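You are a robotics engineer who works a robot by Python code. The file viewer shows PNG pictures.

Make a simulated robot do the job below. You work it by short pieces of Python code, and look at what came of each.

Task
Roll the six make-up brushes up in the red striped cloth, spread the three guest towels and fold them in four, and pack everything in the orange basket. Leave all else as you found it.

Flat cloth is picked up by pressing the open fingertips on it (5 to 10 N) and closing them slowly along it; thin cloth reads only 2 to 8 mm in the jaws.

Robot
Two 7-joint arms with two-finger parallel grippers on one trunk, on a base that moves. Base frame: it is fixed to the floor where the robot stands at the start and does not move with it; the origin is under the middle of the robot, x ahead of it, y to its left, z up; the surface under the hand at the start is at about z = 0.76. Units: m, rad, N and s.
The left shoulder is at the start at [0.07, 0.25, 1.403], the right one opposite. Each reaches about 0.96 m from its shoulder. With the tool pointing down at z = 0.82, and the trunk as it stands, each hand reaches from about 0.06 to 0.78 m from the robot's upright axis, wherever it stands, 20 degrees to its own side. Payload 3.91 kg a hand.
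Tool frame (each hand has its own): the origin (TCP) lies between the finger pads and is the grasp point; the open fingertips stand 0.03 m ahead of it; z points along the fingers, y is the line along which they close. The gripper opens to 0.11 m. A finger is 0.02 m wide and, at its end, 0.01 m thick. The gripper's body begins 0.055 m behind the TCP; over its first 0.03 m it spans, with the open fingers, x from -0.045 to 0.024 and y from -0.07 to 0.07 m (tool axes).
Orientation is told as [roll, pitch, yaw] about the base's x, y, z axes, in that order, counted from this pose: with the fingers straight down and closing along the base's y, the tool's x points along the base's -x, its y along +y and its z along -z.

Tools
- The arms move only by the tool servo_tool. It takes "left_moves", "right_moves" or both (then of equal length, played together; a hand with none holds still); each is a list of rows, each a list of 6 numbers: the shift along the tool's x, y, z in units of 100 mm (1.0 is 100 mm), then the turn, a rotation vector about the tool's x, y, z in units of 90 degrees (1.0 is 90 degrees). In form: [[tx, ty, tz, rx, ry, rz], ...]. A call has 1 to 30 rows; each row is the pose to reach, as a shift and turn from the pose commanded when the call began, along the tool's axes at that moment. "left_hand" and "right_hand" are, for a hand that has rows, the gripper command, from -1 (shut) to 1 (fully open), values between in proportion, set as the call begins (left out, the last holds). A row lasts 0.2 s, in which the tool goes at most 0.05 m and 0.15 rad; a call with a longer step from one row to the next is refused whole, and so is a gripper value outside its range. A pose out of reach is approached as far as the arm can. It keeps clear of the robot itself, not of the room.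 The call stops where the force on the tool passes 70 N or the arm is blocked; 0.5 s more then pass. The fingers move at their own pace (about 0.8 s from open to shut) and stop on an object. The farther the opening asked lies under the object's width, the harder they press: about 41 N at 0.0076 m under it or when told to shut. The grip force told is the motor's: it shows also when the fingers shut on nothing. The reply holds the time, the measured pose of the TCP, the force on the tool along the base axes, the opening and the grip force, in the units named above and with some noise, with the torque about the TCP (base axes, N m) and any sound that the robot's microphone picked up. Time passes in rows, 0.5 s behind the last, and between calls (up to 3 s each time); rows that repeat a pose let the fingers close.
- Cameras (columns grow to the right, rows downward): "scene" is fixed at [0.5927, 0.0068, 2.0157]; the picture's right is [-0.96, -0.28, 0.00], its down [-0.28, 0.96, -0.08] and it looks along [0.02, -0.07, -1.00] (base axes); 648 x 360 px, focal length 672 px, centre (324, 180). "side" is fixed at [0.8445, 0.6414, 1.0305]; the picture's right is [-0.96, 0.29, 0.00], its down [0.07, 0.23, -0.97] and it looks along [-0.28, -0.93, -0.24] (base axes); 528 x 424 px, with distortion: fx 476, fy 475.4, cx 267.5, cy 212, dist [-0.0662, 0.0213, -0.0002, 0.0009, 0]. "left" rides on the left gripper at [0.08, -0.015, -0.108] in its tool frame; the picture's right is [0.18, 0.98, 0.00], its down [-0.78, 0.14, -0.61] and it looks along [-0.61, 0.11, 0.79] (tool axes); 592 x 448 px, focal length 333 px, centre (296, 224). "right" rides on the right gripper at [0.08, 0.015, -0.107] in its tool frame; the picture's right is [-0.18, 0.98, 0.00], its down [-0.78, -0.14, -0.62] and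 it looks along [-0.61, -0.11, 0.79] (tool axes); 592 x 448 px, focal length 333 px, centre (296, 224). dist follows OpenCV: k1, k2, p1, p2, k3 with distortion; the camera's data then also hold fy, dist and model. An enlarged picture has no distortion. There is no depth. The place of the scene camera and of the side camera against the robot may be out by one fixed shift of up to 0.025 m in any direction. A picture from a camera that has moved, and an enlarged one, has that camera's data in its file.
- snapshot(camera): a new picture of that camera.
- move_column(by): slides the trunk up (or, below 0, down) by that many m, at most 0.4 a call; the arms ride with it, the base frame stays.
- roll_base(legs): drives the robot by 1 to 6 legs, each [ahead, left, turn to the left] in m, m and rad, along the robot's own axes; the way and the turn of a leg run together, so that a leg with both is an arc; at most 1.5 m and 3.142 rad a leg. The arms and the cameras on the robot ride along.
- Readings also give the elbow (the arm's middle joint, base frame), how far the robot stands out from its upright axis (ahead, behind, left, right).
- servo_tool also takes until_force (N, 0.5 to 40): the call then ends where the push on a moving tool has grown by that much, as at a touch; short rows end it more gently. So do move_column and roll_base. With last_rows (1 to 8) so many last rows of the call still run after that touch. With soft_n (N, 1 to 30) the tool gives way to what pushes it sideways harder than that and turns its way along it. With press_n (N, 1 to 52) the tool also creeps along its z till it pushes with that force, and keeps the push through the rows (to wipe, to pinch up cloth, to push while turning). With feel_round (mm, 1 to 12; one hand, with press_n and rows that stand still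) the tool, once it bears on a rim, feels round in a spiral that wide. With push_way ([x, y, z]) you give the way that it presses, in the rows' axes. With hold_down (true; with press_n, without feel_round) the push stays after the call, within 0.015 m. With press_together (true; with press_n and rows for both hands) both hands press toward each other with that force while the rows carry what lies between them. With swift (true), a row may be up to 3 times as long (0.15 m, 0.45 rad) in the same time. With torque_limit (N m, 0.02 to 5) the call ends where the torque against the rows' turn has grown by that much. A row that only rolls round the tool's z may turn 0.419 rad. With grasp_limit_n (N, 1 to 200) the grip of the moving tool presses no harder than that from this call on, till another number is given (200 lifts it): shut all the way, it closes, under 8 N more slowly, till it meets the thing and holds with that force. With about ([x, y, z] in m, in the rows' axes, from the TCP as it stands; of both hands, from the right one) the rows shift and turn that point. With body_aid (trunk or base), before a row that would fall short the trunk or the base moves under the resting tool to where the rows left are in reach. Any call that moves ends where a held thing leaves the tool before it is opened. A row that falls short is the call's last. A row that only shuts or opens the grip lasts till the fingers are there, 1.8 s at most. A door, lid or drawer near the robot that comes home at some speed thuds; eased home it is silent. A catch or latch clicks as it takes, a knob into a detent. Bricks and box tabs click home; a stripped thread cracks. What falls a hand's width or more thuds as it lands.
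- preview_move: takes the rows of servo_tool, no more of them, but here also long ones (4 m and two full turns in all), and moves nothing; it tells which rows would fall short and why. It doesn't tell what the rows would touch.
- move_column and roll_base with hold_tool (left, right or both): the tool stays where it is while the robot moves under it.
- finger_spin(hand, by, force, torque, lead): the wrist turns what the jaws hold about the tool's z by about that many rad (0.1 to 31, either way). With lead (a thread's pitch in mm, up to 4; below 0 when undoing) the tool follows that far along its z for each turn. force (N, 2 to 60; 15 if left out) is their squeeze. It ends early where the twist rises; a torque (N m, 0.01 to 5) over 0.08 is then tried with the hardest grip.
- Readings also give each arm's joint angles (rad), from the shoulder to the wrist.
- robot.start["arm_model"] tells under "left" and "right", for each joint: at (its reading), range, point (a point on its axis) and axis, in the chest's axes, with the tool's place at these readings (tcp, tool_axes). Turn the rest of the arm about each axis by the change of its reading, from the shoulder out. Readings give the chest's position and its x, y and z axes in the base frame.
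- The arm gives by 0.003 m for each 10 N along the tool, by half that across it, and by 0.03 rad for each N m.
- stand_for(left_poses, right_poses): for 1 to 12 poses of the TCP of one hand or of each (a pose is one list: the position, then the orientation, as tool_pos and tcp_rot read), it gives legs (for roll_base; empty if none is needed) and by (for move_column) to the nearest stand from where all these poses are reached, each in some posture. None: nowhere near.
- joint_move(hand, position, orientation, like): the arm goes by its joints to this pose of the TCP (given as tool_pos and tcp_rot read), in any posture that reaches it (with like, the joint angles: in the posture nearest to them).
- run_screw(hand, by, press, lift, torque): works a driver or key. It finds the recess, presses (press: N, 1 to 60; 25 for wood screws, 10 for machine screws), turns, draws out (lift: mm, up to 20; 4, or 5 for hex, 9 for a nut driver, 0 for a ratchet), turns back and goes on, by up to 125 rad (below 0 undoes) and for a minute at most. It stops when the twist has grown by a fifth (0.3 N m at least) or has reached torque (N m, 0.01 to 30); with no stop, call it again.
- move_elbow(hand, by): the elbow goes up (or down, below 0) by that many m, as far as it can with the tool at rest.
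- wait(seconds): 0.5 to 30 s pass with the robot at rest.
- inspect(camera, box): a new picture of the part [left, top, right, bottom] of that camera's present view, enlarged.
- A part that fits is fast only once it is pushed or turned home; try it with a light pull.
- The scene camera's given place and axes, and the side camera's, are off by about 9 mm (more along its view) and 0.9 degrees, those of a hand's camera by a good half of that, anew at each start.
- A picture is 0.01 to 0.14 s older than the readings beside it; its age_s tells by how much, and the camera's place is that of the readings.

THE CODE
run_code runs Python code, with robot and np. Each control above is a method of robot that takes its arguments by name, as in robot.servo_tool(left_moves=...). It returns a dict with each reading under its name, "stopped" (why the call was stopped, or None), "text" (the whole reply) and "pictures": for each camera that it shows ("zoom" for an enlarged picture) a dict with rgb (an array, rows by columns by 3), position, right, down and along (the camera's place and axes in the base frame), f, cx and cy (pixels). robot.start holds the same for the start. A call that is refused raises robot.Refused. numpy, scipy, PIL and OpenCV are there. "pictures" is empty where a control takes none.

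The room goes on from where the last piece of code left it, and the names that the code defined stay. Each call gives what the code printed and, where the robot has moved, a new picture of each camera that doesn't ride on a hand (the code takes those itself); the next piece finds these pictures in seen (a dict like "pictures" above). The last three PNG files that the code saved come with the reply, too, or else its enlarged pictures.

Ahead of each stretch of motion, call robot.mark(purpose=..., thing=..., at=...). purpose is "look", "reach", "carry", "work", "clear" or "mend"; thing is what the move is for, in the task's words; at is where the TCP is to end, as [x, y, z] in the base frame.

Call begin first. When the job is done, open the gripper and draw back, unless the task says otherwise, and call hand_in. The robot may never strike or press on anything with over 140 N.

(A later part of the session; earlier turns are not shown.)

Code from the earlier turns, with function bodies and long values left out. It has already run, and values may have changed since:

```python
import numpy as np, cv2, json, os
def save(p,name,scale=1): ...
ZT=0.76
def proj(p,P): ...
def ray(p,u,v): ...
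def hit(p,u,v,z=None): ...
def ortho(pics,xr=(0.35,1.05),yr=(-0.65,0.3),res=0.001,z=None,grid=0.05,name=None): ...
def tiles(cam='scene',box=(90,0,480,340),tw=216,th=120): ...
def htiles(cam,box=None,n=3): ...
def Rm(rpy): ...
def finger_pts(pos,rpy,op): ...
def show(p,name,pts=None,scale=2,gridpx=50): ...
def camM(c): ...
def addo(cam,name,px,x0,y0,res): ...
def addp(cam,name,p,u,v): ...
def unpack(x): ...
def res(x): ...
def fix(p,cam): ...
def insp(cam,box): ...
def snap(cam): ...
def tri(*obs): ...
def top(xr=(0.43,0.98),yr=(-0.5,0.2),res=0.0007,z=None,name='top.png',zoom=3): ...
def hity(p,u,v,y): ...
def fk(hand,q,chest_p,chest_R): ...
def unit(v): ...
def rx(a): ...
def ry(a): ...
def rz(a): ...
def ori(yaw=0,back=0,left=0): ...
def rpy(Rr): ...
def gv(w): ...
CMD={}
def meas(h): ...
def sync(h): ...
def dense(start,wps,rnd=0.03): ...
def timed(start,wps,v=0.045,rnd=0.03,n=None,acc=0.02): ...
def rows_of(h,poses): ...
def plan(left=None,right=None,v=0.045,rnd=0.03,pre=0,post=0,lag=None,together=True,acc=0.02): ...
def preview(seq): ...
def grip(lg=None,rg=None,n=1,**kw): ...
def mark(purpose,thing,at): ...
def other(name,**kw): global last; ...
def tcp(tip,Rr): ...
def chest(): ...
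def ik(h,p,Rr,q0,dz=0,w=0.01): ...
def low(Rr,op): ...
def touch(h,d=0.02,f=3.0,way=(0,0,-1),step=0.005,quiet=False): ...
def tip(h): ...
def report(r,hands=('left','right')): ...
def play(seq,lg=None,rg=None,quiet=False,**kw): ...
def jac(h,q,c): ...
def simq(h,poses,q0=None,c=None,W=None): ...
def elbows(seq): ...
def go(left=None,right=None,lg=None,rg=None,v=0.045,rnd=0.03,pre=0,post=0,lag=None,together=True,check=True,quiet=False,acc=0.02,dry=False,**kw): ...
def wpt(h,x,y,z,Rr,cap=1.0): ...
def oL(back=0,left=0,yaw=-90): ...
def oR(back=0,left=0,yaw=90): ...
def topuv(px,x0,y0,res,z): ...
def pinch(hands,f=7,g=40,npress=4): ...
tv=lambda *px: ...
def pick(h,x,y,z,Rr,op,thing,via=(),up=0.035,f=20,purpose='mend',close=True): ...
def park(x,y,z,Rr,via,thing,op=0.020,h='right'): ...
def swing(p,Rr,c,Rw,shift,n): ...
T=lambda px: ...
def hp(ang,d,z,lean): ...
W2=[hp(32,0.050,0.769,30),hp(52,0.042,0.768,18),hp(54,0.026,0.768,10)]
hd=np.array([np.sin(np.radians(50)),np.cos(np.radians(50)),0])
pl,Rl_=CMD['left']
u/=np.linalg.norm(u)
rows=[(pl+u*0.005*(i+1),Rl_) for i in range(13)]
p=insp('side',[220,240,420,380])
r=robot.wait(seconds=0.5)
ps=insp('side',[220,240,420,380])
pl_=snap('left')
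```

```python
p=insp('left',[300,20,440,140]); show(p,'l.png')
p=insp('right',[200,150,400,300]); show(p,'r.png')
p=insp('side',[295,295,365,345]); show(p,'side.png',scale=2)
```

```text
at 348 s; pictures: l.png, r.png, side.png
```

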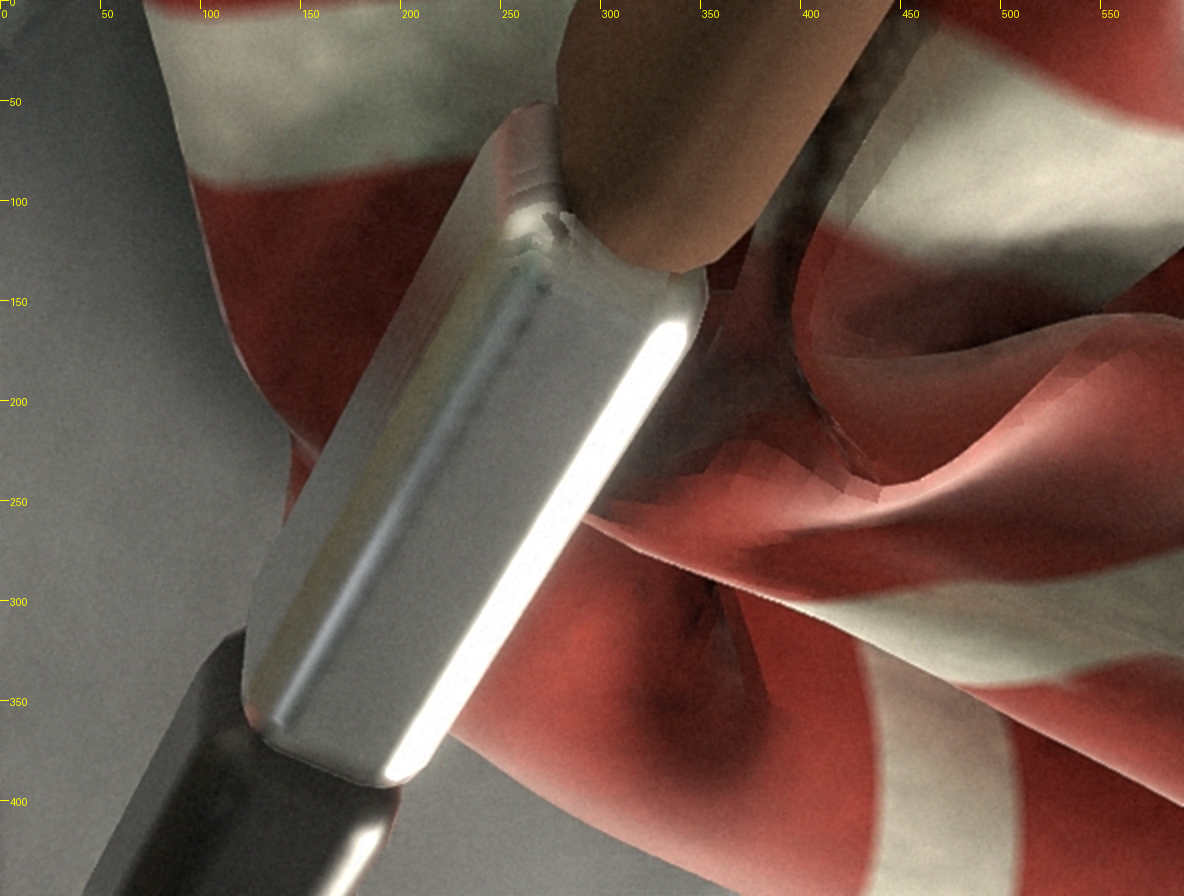

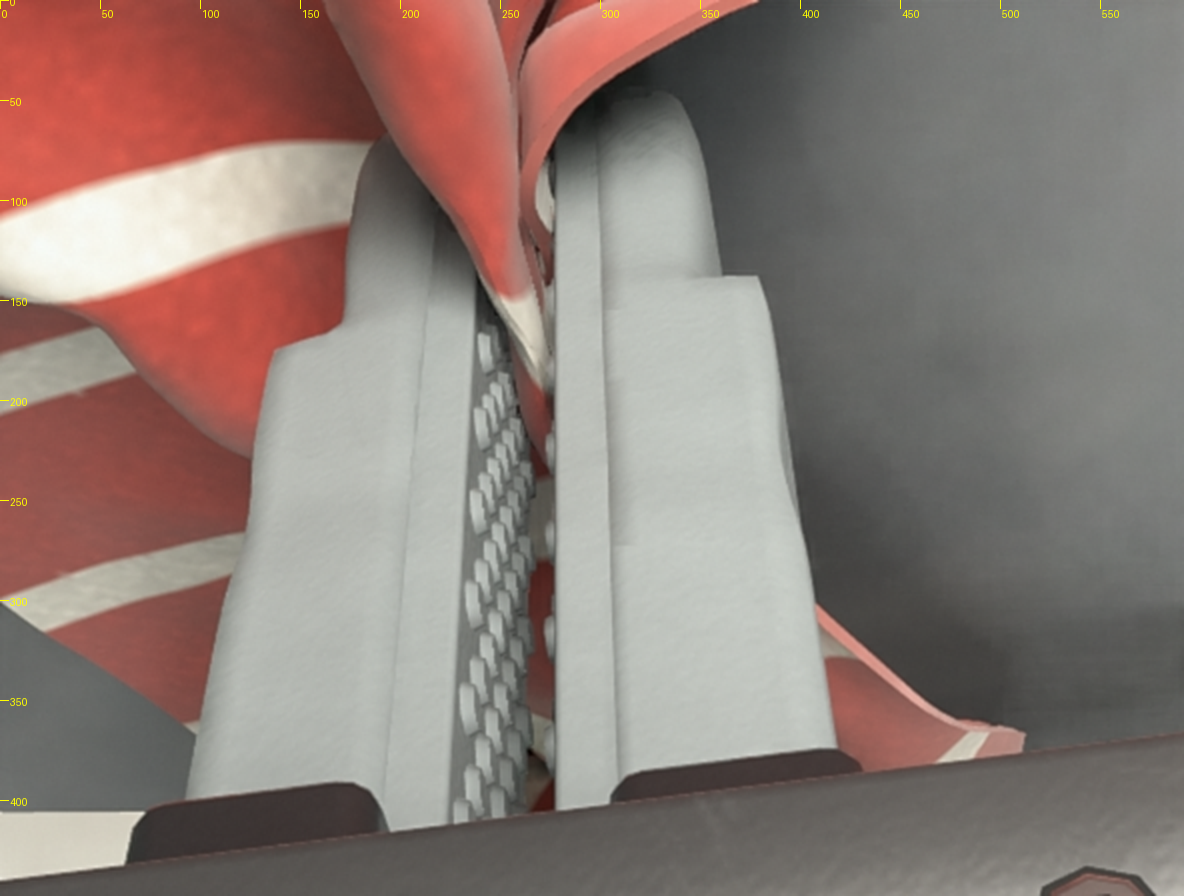

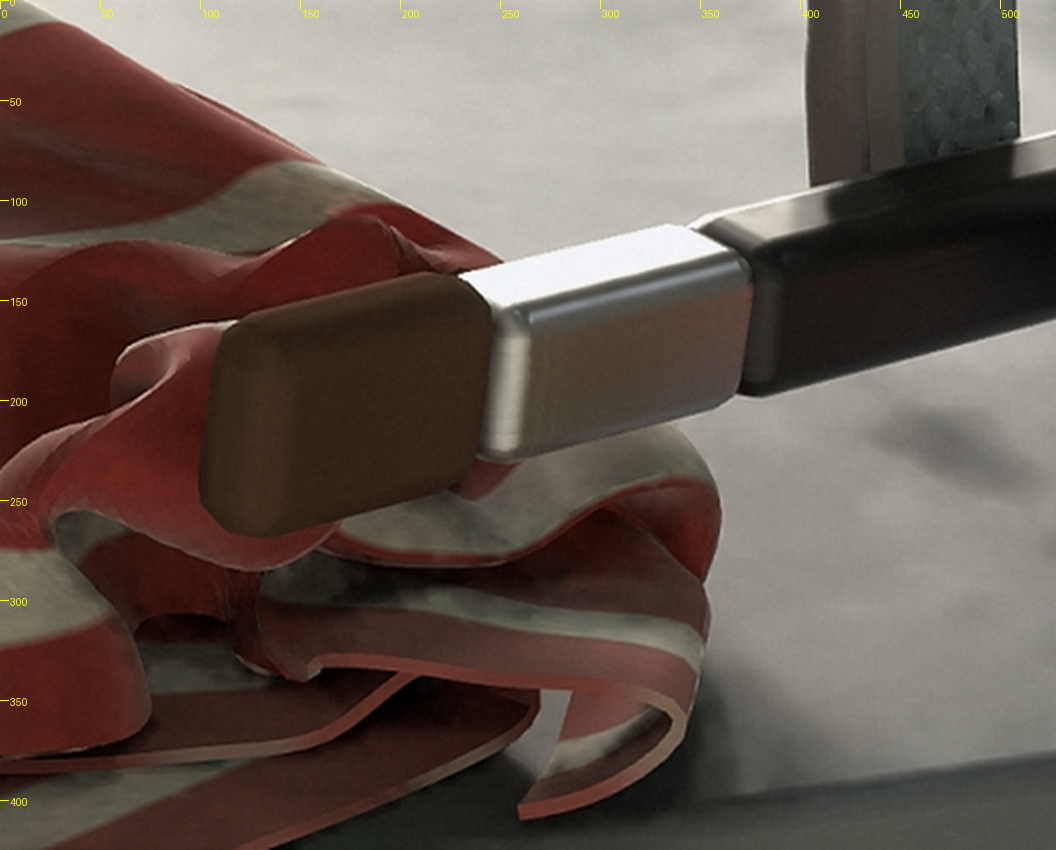

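```python
pl,Rl_=rows[-1]
CMD['left']=(pl,Rl_)
u=np.array([-0.40,0.91,0.08]); u/=np.linalg.norm(u)
rows=[(pl+u*0.003*(i+1),Rl_) for i in range(4)]
mark('mend','black make-up brush',rows[-1][0])
r=play({'left':rows})
print(r['right_contact_force'],r['right_opening'],r['left_torque'])
p=snap('left'); show(p,'l.png')
p=insp('side',[220,240,420,380]); show(p,'side.png',scale=2)
```

```text
err l [ 4.  -4.1  1.1] [-1.53 -0.77 -1.94]
t 349.5 stopped: None
 l p [0.5462, 0.1316, 0.812] rpy [1.2, -10.0, -146.7] F [13.6, -20.2, -1.8] op 0.0154 g 40 elb [0.51, 0.5, 1.1] q [0.95, 0.58, -1.7, 1.92, 1.06, -1.24, -1.15]
[-13.9, 42.0, 2.6] 0.0039 [-0.48, -0.16, -1.01]
at 351 s; pictures: scene, side, l.png, side.png
```

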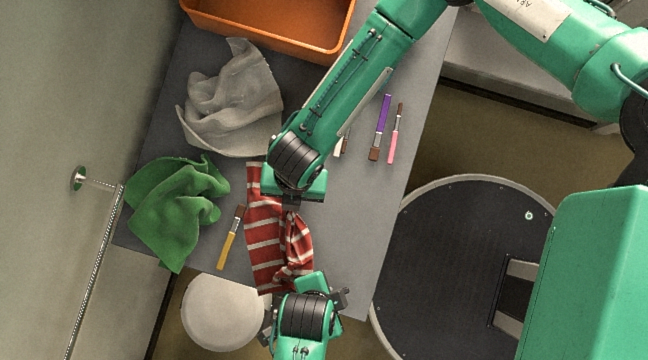

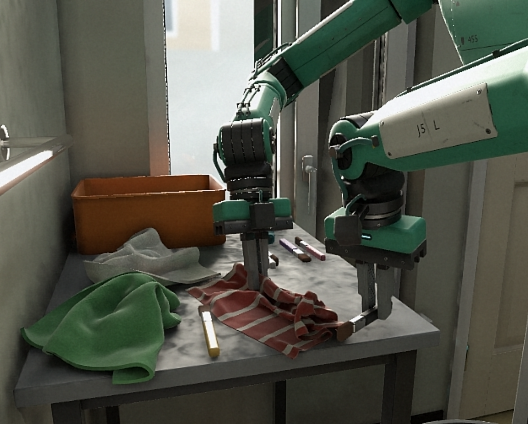

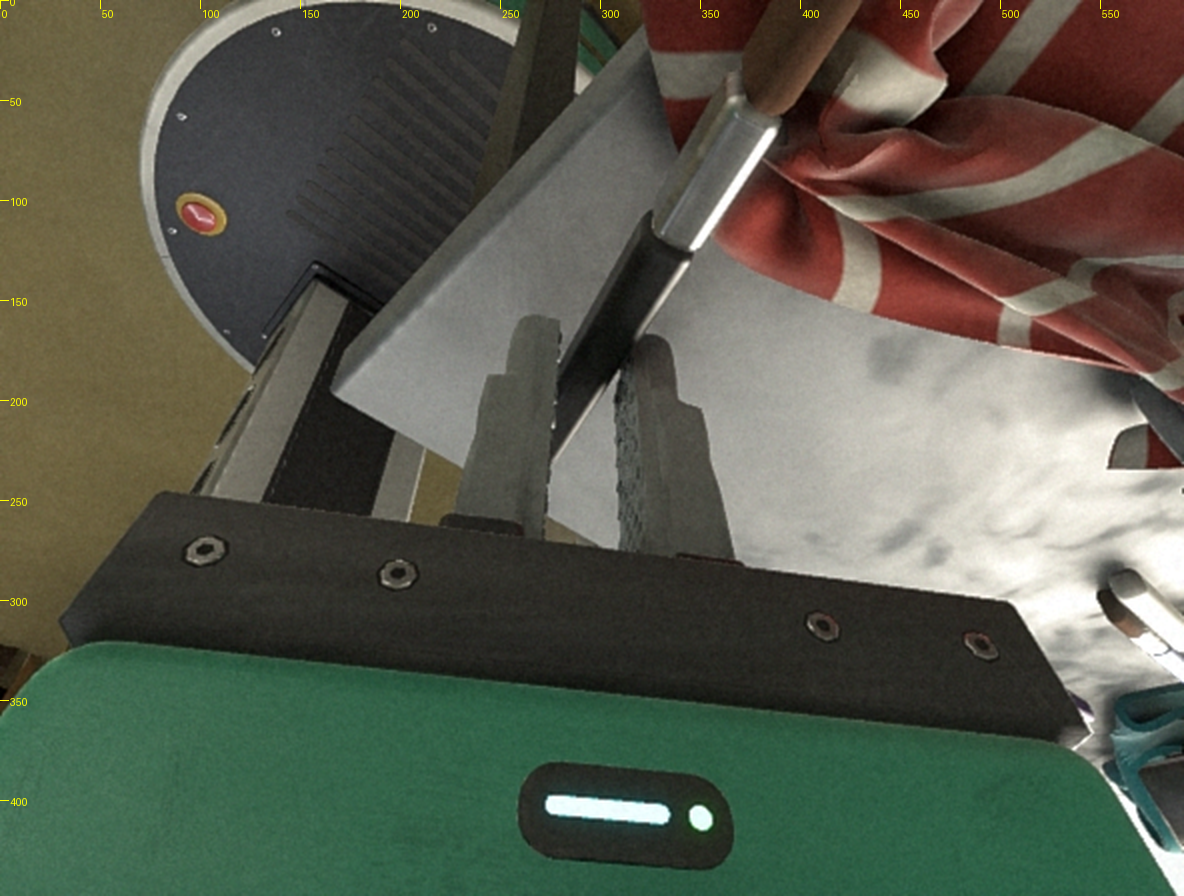

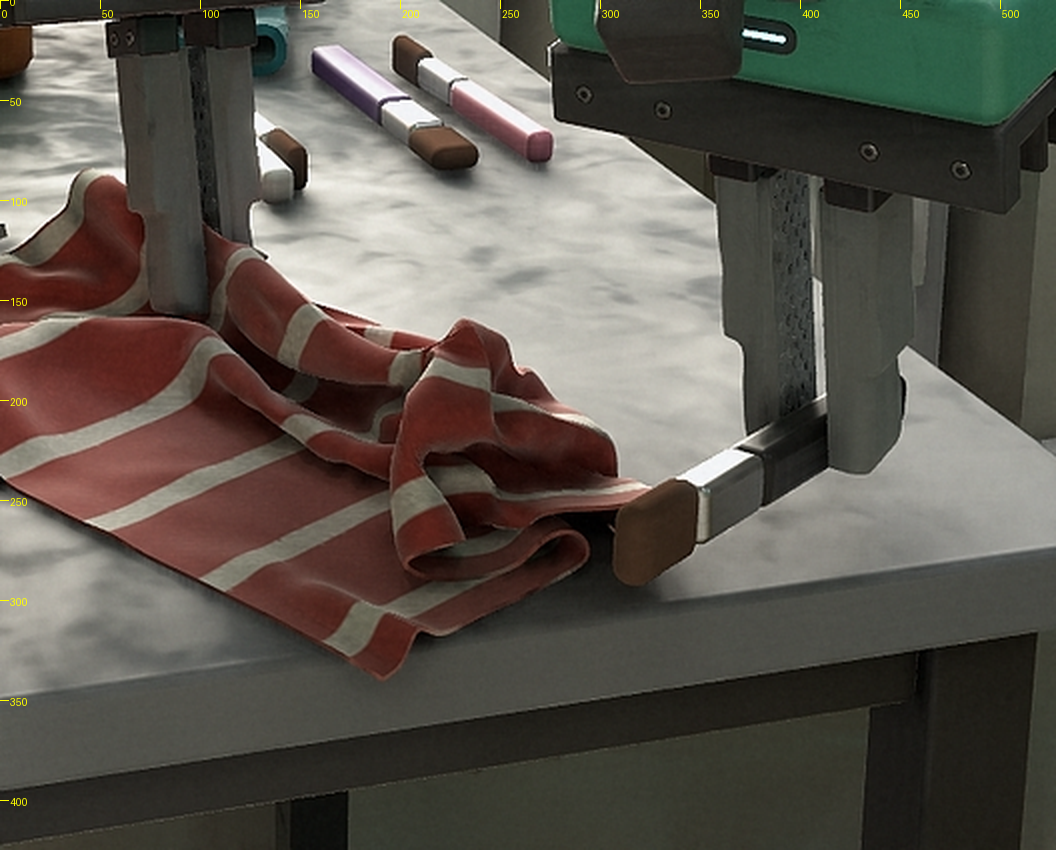

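```python
r=robot.wait(seconds=0.5); last=r; sync('left'); sync('right'); report(r,('left','right'))
pl_=snap('left'); show(pl_,'l.png')
p=snap('right'); show(p,'r.png')
top((0.46,0.78),(-0.14,0.22),0.00035,0.78,name='top.png',zoom=6)
```

```text
t 351.2 stopped: None
 l p [0.5425, 0.1366, 0.81] rpy [-0.5, -9.7, -144.5] F [0.0, 0.0, 0.0] op 0.0106 g 42 elb [0.51, 0.51, 1.1] q [0.95, 0.59, -1.71, 1.92, 1.06, -1.26, -1.11]
 r p [0.6507, -0.0253, 0.7985] rpy [-2.8, -16.8, 100.2] F [-0.6, -0.4, 0.9] op 0.0039 g 41 elb [0.5, -0.4, 1.09] q [0.89, 0.58, -1.53, 1.7, 1.08, -1.04, -0.61]
 extra {'left_mean force': [-0.09, 0.03, 0.03], 'right_mean force': [-0.6, -0.23, 0.75]}
at 351 s; pictures: scene, side, l.png, r.png, top.png
```

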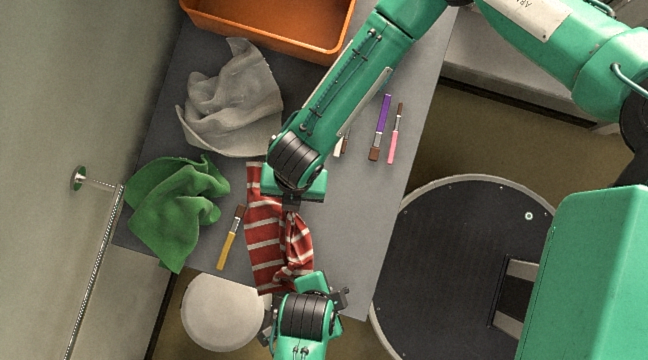

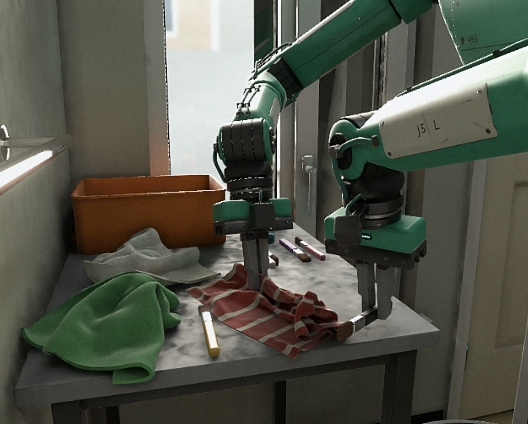

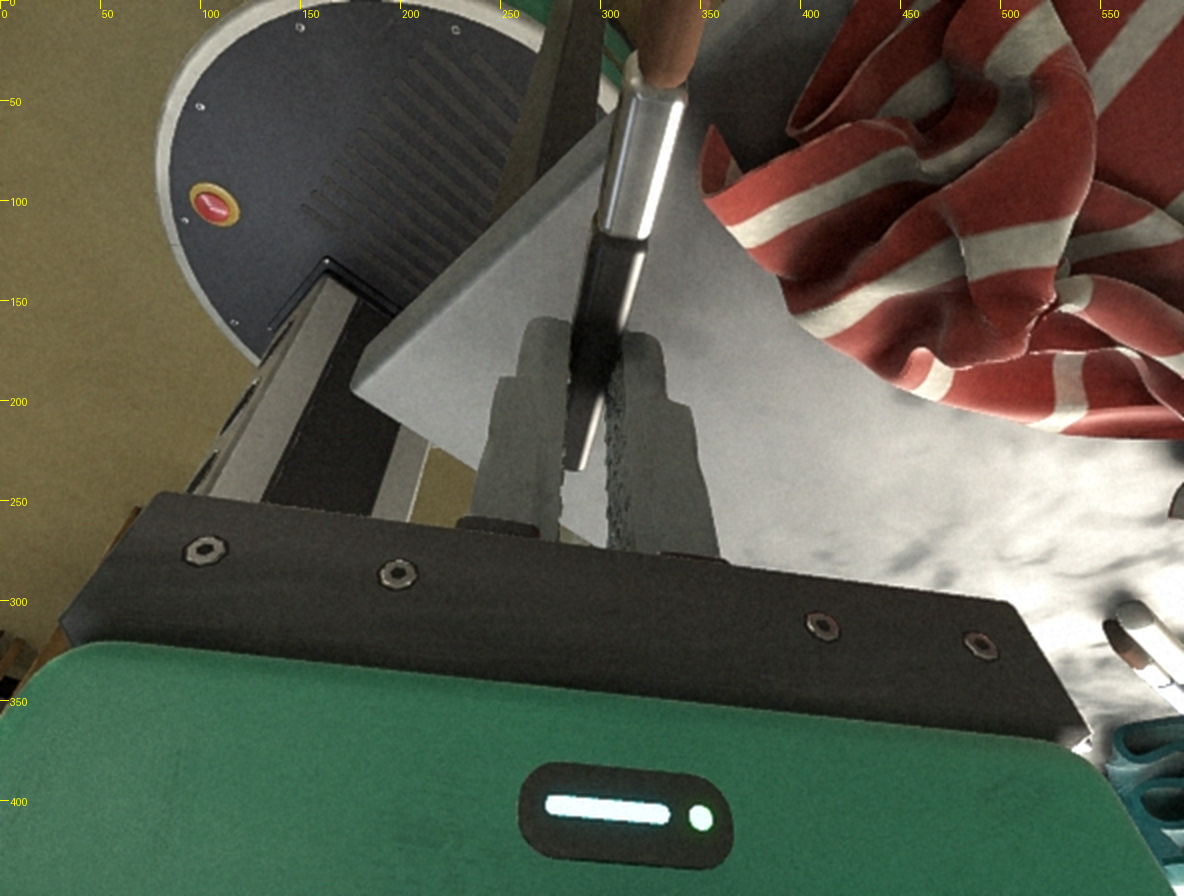

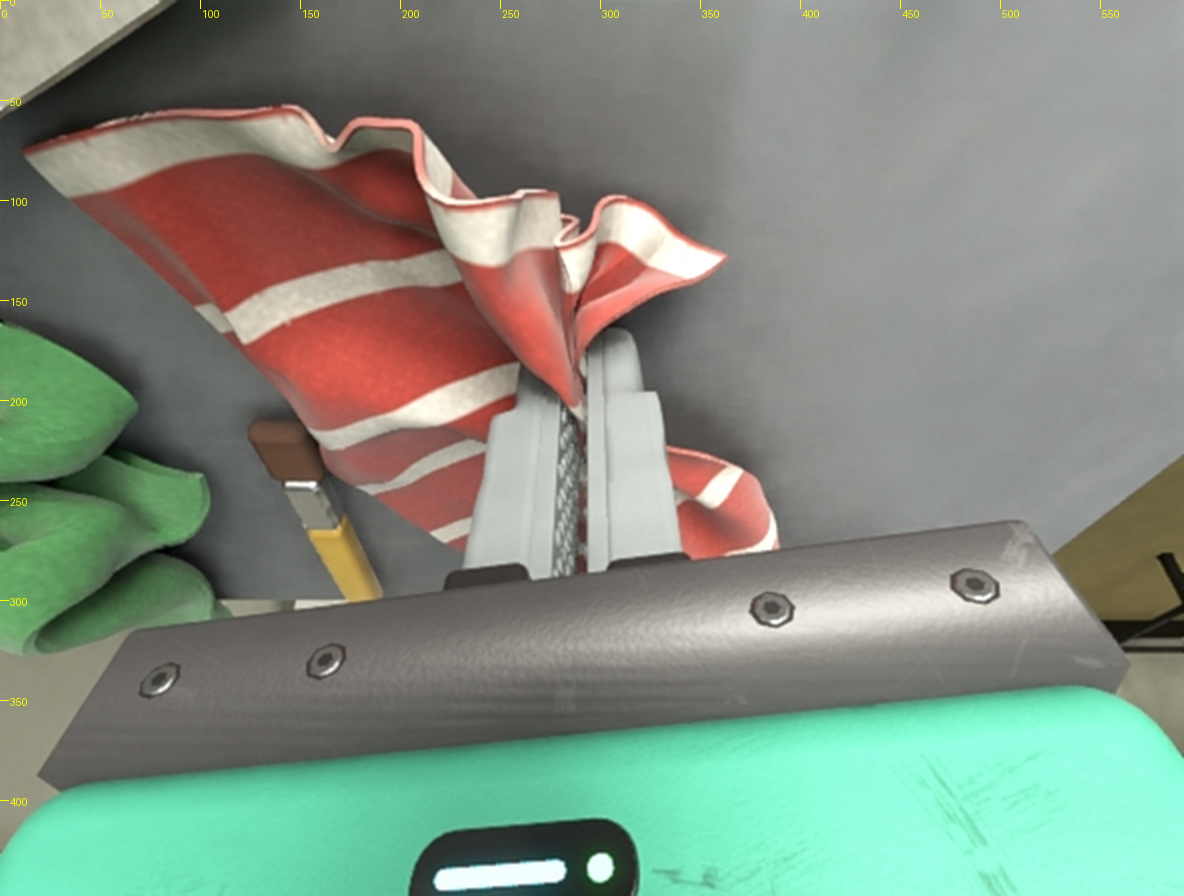

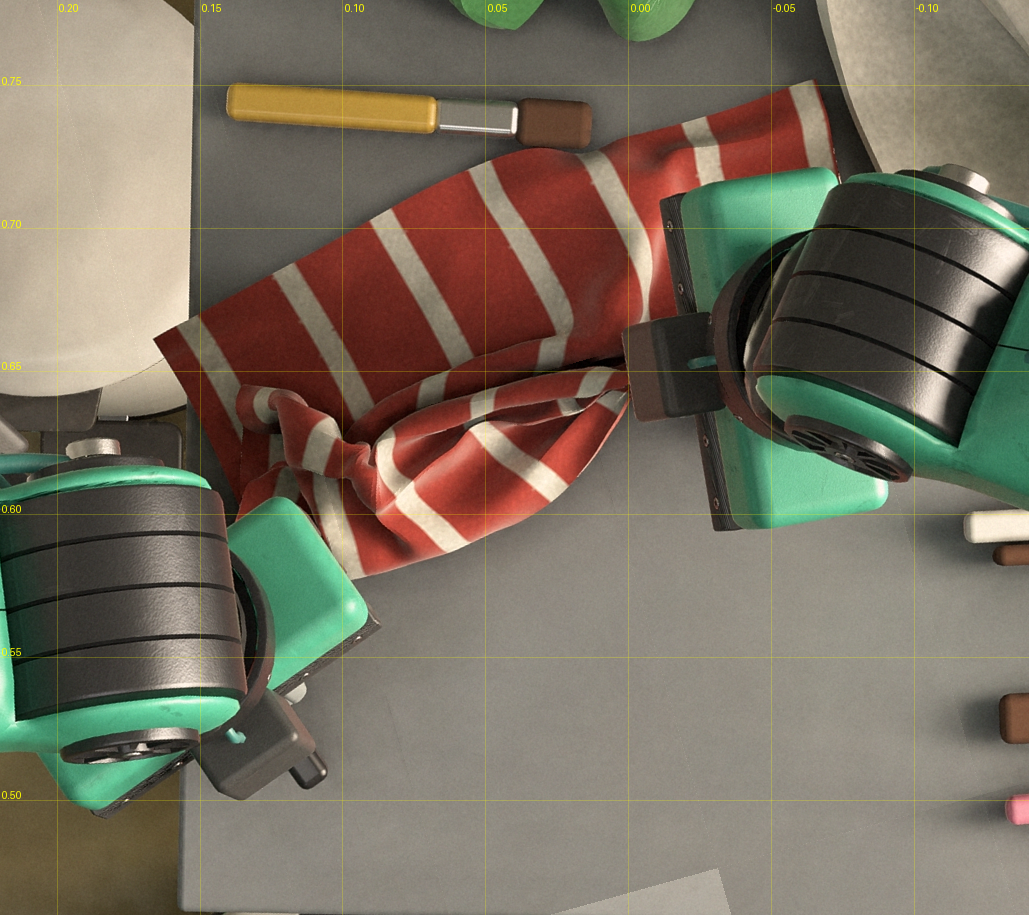

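```python
ps=insp('side',[220,240,420,380])
Bt=tri((pl_,310,120),(ps,373,224)); At=tri((pl_,327,48),(ps,341,243)); print(Bt,At)
E=tri((pl_,288,234),topuv((322,782),0.78,0.22,0.00035,0.78)); print(E, tip('left'))
d=At[0]-E[0]; print(d/np.linalg.norm(d), np.linalg.norm(d))
```

```text
(array([0.5722, 0.1579, 0.795 ]), np.float64(0.0005)) (array([0.5941, 0.1722, 0.7955]), np.float64(0.0005))
(array([0.5066, 0.1071, 0.7797]), np.float64(0.0005)) [0.53823543 0.13388975 0.78042859]
[0.79401547 0.59074751 0.14337651] 0.11019936478945776
at 351 s; pictures: 909_zoom.png
```

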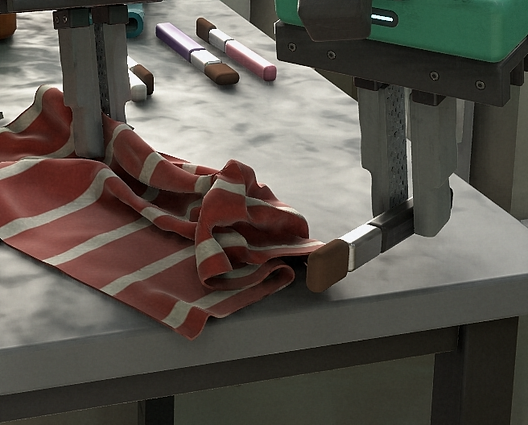

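```python
ps=insp('side',[325,290,405,350]); show(ps,'side.png',scale=2)
def hplane(p,u,v,P0,n):
    o=np.array(p['position']); dd=hit(p,u,v,0.0)-o
    return o+dd*((P0-o)@n)/(dd@n)
hd=np.array([0.814,0.581,0]); nn=np.array([-0.581,0.814,0]); T0=tip('left')
pts=np.array([T0+hd*s+nn*0.0055+[0,0,z-T0[2]] for s in(-0.03,0,0.04,0.07,0.10) for z in (0.78,0.795)])
show(ps,'side.png',pts=pts,scale=2)
```

```text
at 351 s; pictures: side.png
```

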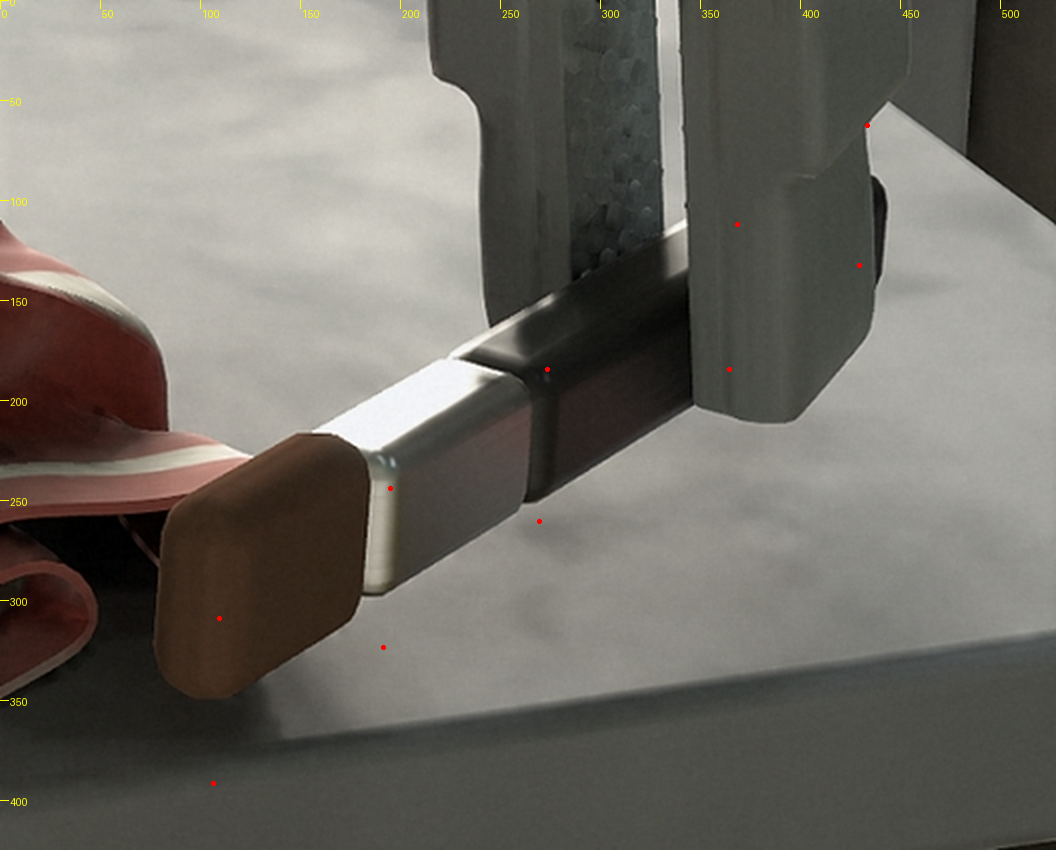

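```python
pl,Rl_=CMD['left']; pr,Rr_=CMD['right']
RL=rz(-3.4)@oL(0,13.5)
gl=wpt('left',0.7195,0.000,ZT+0.004,RL,0.4)
gr=wpt('right',0.548,-0.058,0.772,oR(0,-10,84))
mark('mend','red striped cloth',gr[0])
kw=dict(left=[(pl+[0.01,0,0.05],Rl_),(gl[0]+[-0.02,0.03,0.05],RL),(gl[0]+[0,0,0.03],RL)],right=[gr],v=0.035,rnd=0.03,lag={'left':1})
go(dry=True,**kw)
go(**kw)
top((0.44,0.80),(-0.2,0.22),0.0004,0.765,name='top.png',zoom=6)
p=snap('left'); show(p,'l.png')
p=insp('side',[170,230,430,390]); show(p,'side.png',scale=2)
```

```text
13 every row is in reach {'left': {'ymin': np.float64(0.377), 'ymax': np.float64(0.508), 'zmin': np.float64(1.079), 'end': array([0.55, 0.38, 1.08]), 'q': array([ 0.96,  0.24, -1.46,  1.36,  1.12, -1.2 , -0.53]), 'margin': array([1.96, 0.64, 0.86, 0.56, 1.71, 0.69, 1.88])}, 'right': {'ymin': np.float64(-0.445), 'ymax': np.float64(-0.408), 'zmin': np.float64(1.078), 'end': array([ 0.45, -0.44,  1.08]), 'q': array([ 0.78,  0.71, -1.56,  1.98,  0.85, -1.19, -0.13]), 'margin': array([1.93, 1.  , 1.  , 0.54, 1.8 , 0.81, 2.44])}}
  err l [-0.3 -0.3  0.5] [-0.02  0.11 -0.02]
  err r [ 0.  -0.5  0.4] [-0.04 -0.08  0.25]
t 354.1 stopped: None
 l p [0.7216, 0.0107, 0.8242] rpy [-0.1, -13.5, -93.4] F [-0.3, 0.1, 0.0] op 0.0106 g 41 elb [0.55, 0.38, 1.08] q [0.96, 0.25, -1.46, 1.38, 1.11, -1.21, -0.52]
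 r p [0.547, -0.0647, 0.8019] rpy [1.0, -9.9, 84.2] F [-0.2, -0.2, 0.5] op 0.0039 g 41 elb [0.45, -0.44, 1.08] q [0.77, 0.71, -1.56, 1.99, 0.84, -1.21, -0.13]
at 354 s; pictures: scene, side, top.png, l.png, side.png
```

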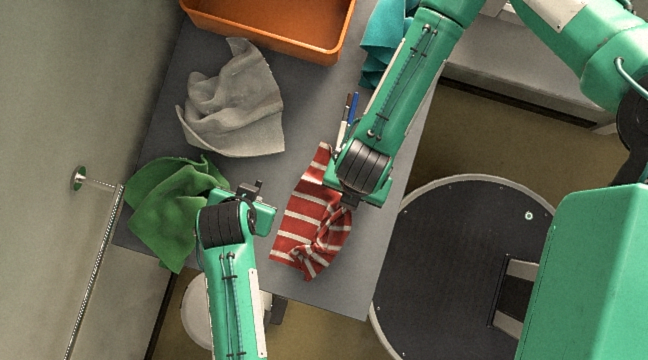

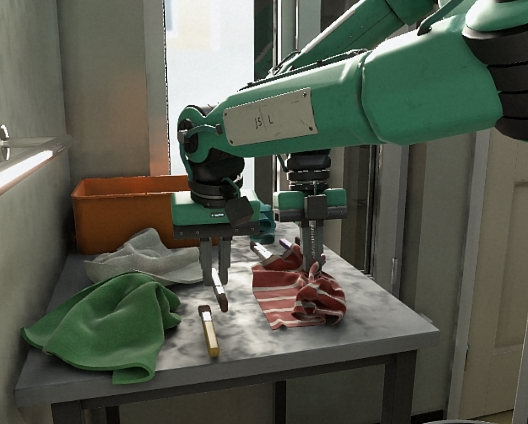

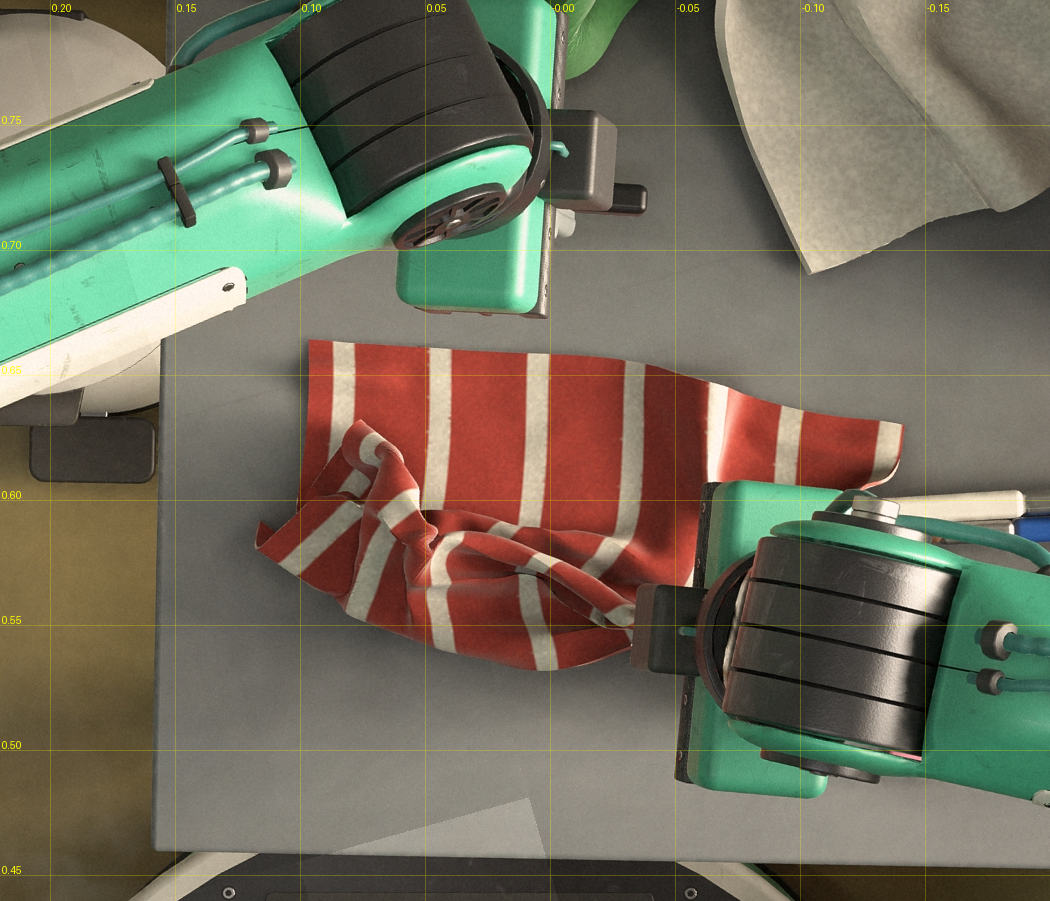

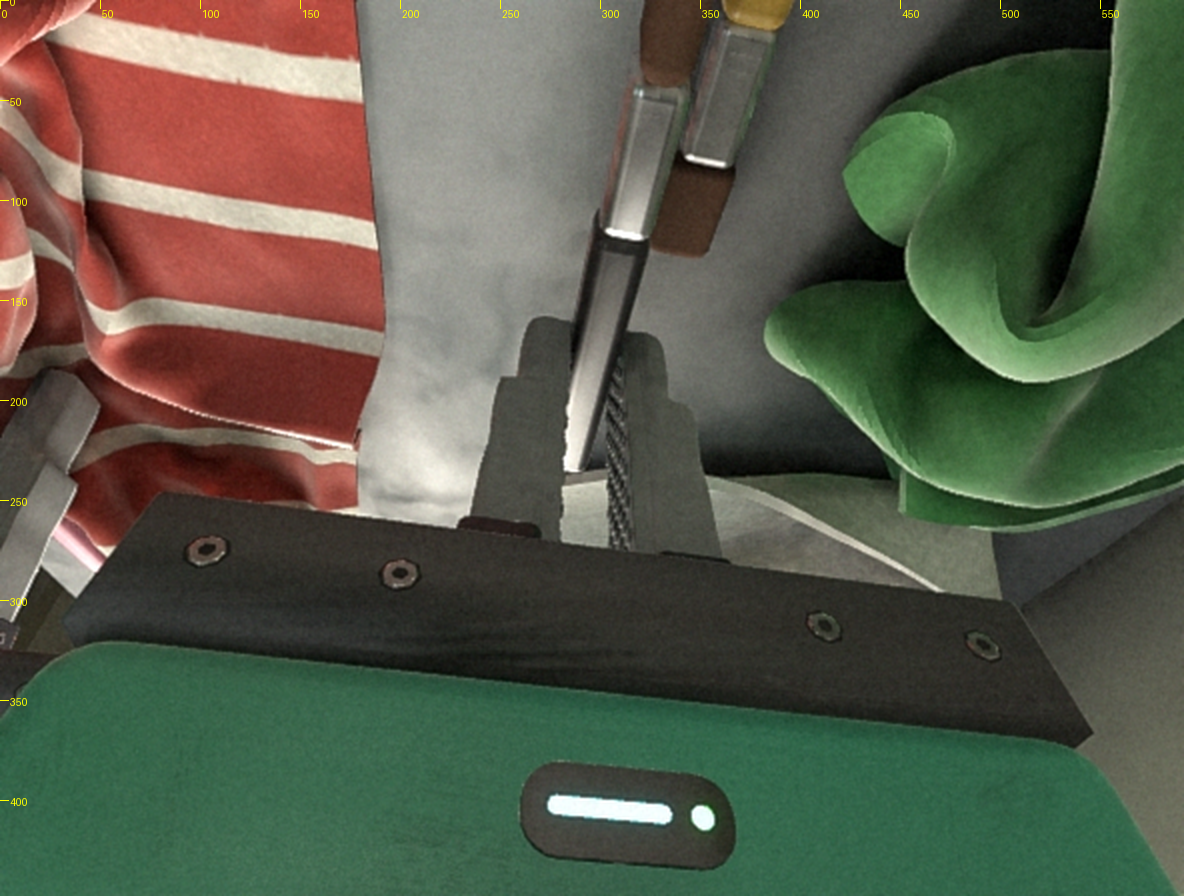

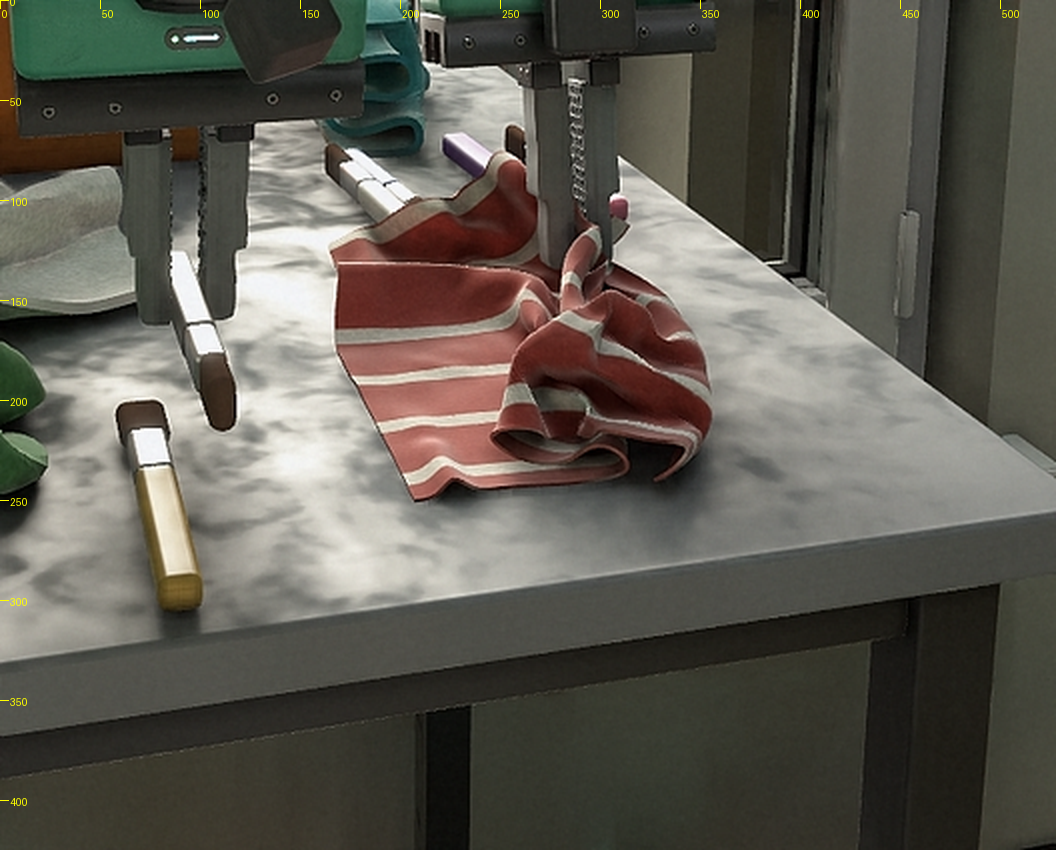

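```python
pr,Rr_=CMD['right']
mark('mend','black make-up brush',gl[0])
go(left=[gl],right=[(pr+[0.008,0.016,0],Rr_)],v=0.02)
grip(lg=0.020,rg=0.020)
pl,Rl_=CMD['left']; pr,Rr_=CMD['right']
aL=wpt('left',0.652,0.072,0.805,oL(0,0,-92)); aR=wpt('right',0.628,-0.092,0.805,oR(0,0,85))
mark('mend','red striped cloth',aR[0])
go(left=[(pl+[0,0.006,0.04],Rl_),aL],right=[(pr+[0,-0.005,0.045],Rr_),aR],rnd=0.02)
pL=snap('left'); pR=snap('right')
ortho([pL],(0.58,0.78),(-0.05,0.17),0.0003,z=0.762,grid=0.01,name='ol.png')
ortho([pR],(0.55,0.72),(-0.18,0.02),0.0003,z=0.762,grid=0.01,name='or.png')
p=insp('side',[170,230,430,390]); show(p,'side.png',scale=2)
```

```text
err l [ 0.3 -0.3  0.4] [-0.13  0.12 -0.13]
  err r [0.6 0.4 0.8] [-0.17 -0.18  0.23]
t 355.1 stopped: None
 l p [0.7222, 0.0107, 0.7941] rpy [-0.1, -13.6, -93.5] F [0.0, 0.4, 2.1] op 0.0106 g 41 elb [0.55, 0.37, 1.07] q [0.92, 0.23, -1.47, 1.31, 1.1, -1.16, -0.56]
 r p [0.5556, -0.0483, 0.8027] rpy [0.9, -9.8, 84.2] F [-0.8, 0.0, 0.1] op 0.0039 g 41 elb [0.46, -0.43, 1.07] q [0.78, 0.66, -1.55, 1.96, 0.84, -1.22, -0.12]
  err l [-0.7  0.3 -1.4] [-0.19  0.12 -0.13]
  err r [-0.5  0.1 -0.9] [-0.04 -0.08  0.25]
t 355.6 stopped: None
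 l p [0.7215, 0.011, 0.7927] rpy [-0.1, -13.7, -93.5] F [-0.1, -0.1, 0.2] op 0.0207 g 0 elb [0.55, 0.37, 1.07] q [0.92, 0.23, -1.47, 1.31, 1.1, -1.16, -0.56]
 r p [0.5551, -0.0482, 0.8018] rpy [1.0, -9.9, 84.2] F [-0.7, -0.4, 0.3] op 0.0199 g 0 elb [0.46, -0.43, 1.07] q [0.78, 0.66, -1.55, 1.96, 0.84, -1.22, -0.12]
 extra {'left_mean force': [-0.15, -0.07, 1.17], 'right_mean force': [-0.76, -0.29, 0.36]}
  err l [ 0.5 -0.2  1.2] [-0.23  0.01 -0.02]
  err r [0.  1.5 0.8] [ 0.02  0.23 -0.03]
t 357.8 stopped: None
 l p [0.6545, 0.0758, 0.8367] rpy [0.0, -0.2, -92.0] F [-0.2, 0.0, 0.2] op 0.0207 g 0 elb [0.55, 0.43, 1.09] q [0.98, 0.37, -1.56, 1.66, 1.0, -1.42, -0.28]
 r p [0.627, -0.0915, 0.8358] rpy [0.2, 0.0, 85.0] F [-0.1, -0.2, 0.2] op 0.0199 g 0 elb [0.5, -0.43, 1.11] q [0.93, 0.66, -1.53, 1.86, 0.98, -1.38, -0.23]
at 358 s; pictures: scene, side, ol.png, or.png, side.png
```

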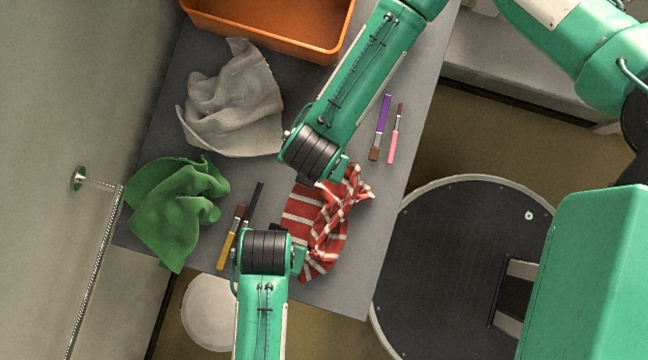

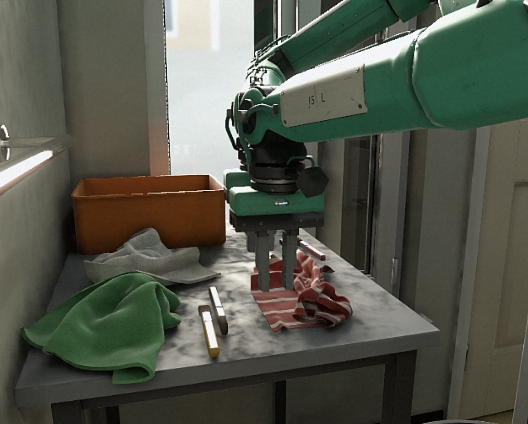

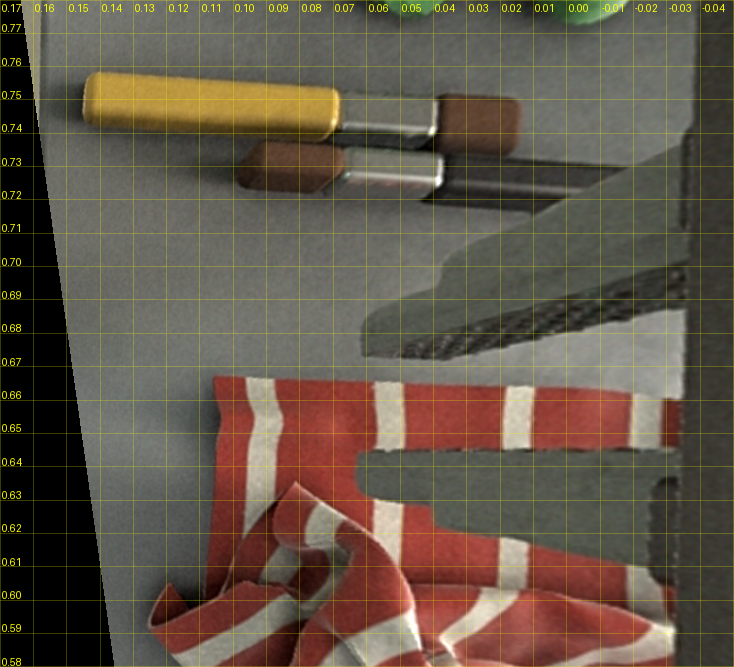

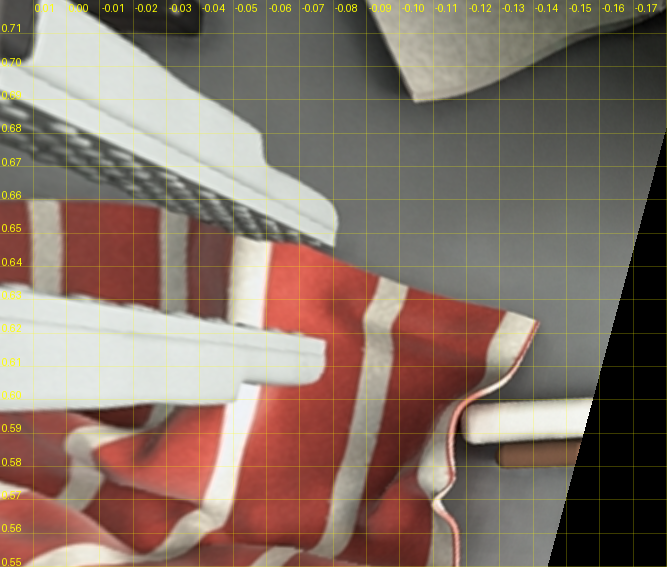

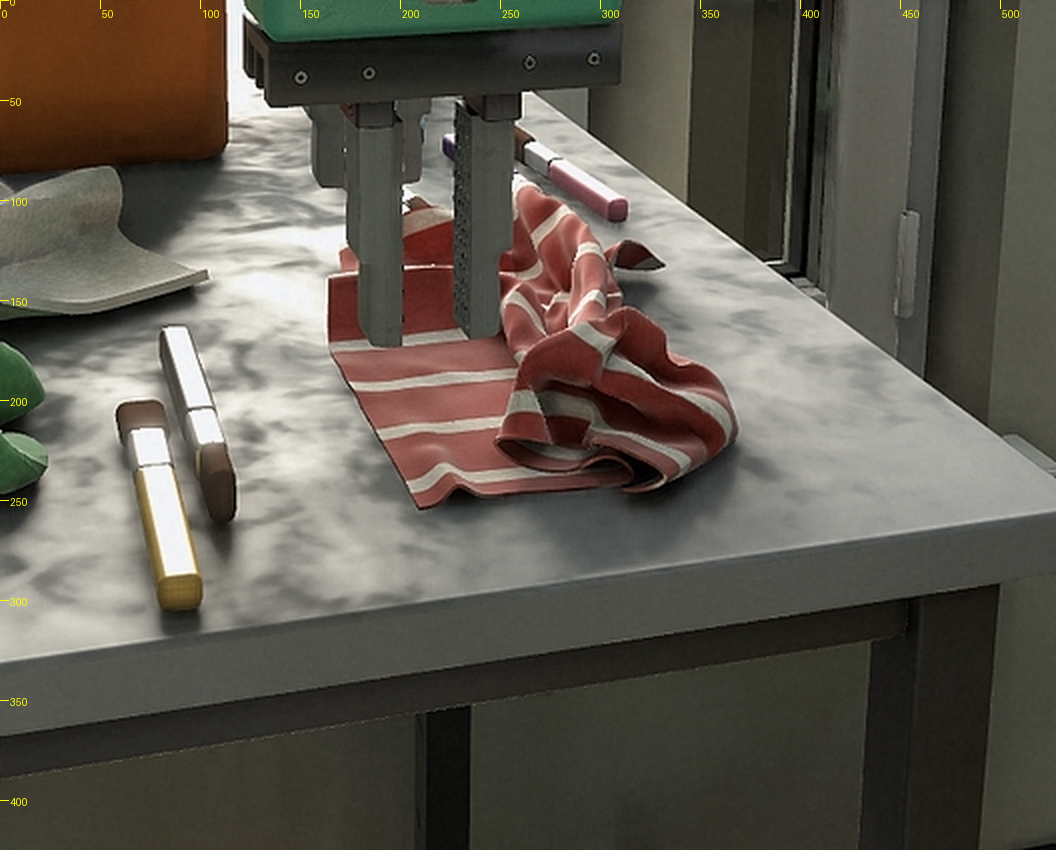

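```python
gL=wpt('left',0.6515,0.080,ZT+0.005,oL(0,0,-92),0.4); gR=wpt('right',0.617,-0.108,ZT+0.005,oR(0,0,75),0.4)
mark('mend','red striped cloth',gR[0])
go(left=[(gL[0]+[0.016,0,0.012],gL[1]),(gL[0]+[0.010,0,0.002],gL[1]),gL],right=[(gR[0]+[0.002,0,0.015],gR[1]),gR],rnd=0.006)
pinch(('left','right'))
p=snap('left'); show(p,'l.png')
p=snap('right'); show(p,'r.png')
```

```text
err l [ 0.3  0.1 -0.6] [-0.11  0.18 -0.07]
  err r [-0.2 -0.2 -0.9] [-0.22  0.06  0.17]
t 359.2 stopped: None
 l p [0.6538, 0.0841, 0.7949] rpy [-0.2, -0.1, -92.1] F [-0.2, 0.0, 0.2] op 0.0207 g 0 elb [0.54, 0.43, 1.08] q [0.93, 0.37, -1.58, 1.59, 0.96, -1.36, -0.31]
 r p [0.6158, -0.1092, 0.7941] rpy [0.0, 0.2, 75.2] F [0.1, -0.1, 0.1] op 0.0199 g 0 elb [0.47, -0.44, 1.09] q [0.85, 0.68, -1.53, 1.82, 0.91, -1.32, -0.09]
t 360.3 stopped: None
 l p [0.6538, 0.0838, 0.7915] rpy [0.0, -0.1, -92.0] F [-0.5, 0.3, 7.9] op 0.0176 g 0 elb [0.54, 0.42, 1.07] q [0.93, 0.37, -1.58, 1.58, 0.96, -1.35, -0.32]
 r p [0.6156, -0.1094, 0.7906] rpy [-0.2, 0.1, 75.2] F [0.1, -0.6, 7.4] op 0.0199 g 0 elb [0.47, -0.44, 1.09] q [0.84, 0.68, -1.53, 1.81, 0.9, -1.32, -0.1]
 extra {'left_mean force': [0.06, 0.27, 4.14], 'right_mean force': [-0.1, -0.7, 4.07]}
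  err l [ 0.1 -0.1  0. ] [ 0.11 -0.12 -0.06]
  err r [0.6 0.1 0.2] [ 0.21 -0.11  0.06]
t 366.1 stopped: None
 l p [0.6539, 0.0837, 0.7915] rpy [0.1, 0.0, -92.1] F [-0.6, 0.3, 6.7] op 0.0020 g 27 elb [0.54, 0.42, 1.07] q [0.93, 0.37, -1.58, 1.58, 0.95, -1.35, -0.32]
 r p [0.6162, -0.1093, 0.7908] rpy [-0.3, -0.1, 75.3] F [0.8, -0.6, 6.8] op 0.0022 g 9 elb [0.47, -0.44, 1.09] q [0.84, 0.68, -1.53, 1.82, 0.9, -1.31, -0.1]
 extra {'left_mean force': [-0.66, 0.32, 6.72], 'right_mean force': [0.8, -0.5, 6.75]}
at 366 s; pictures: scene, side, l.png, r.png
```

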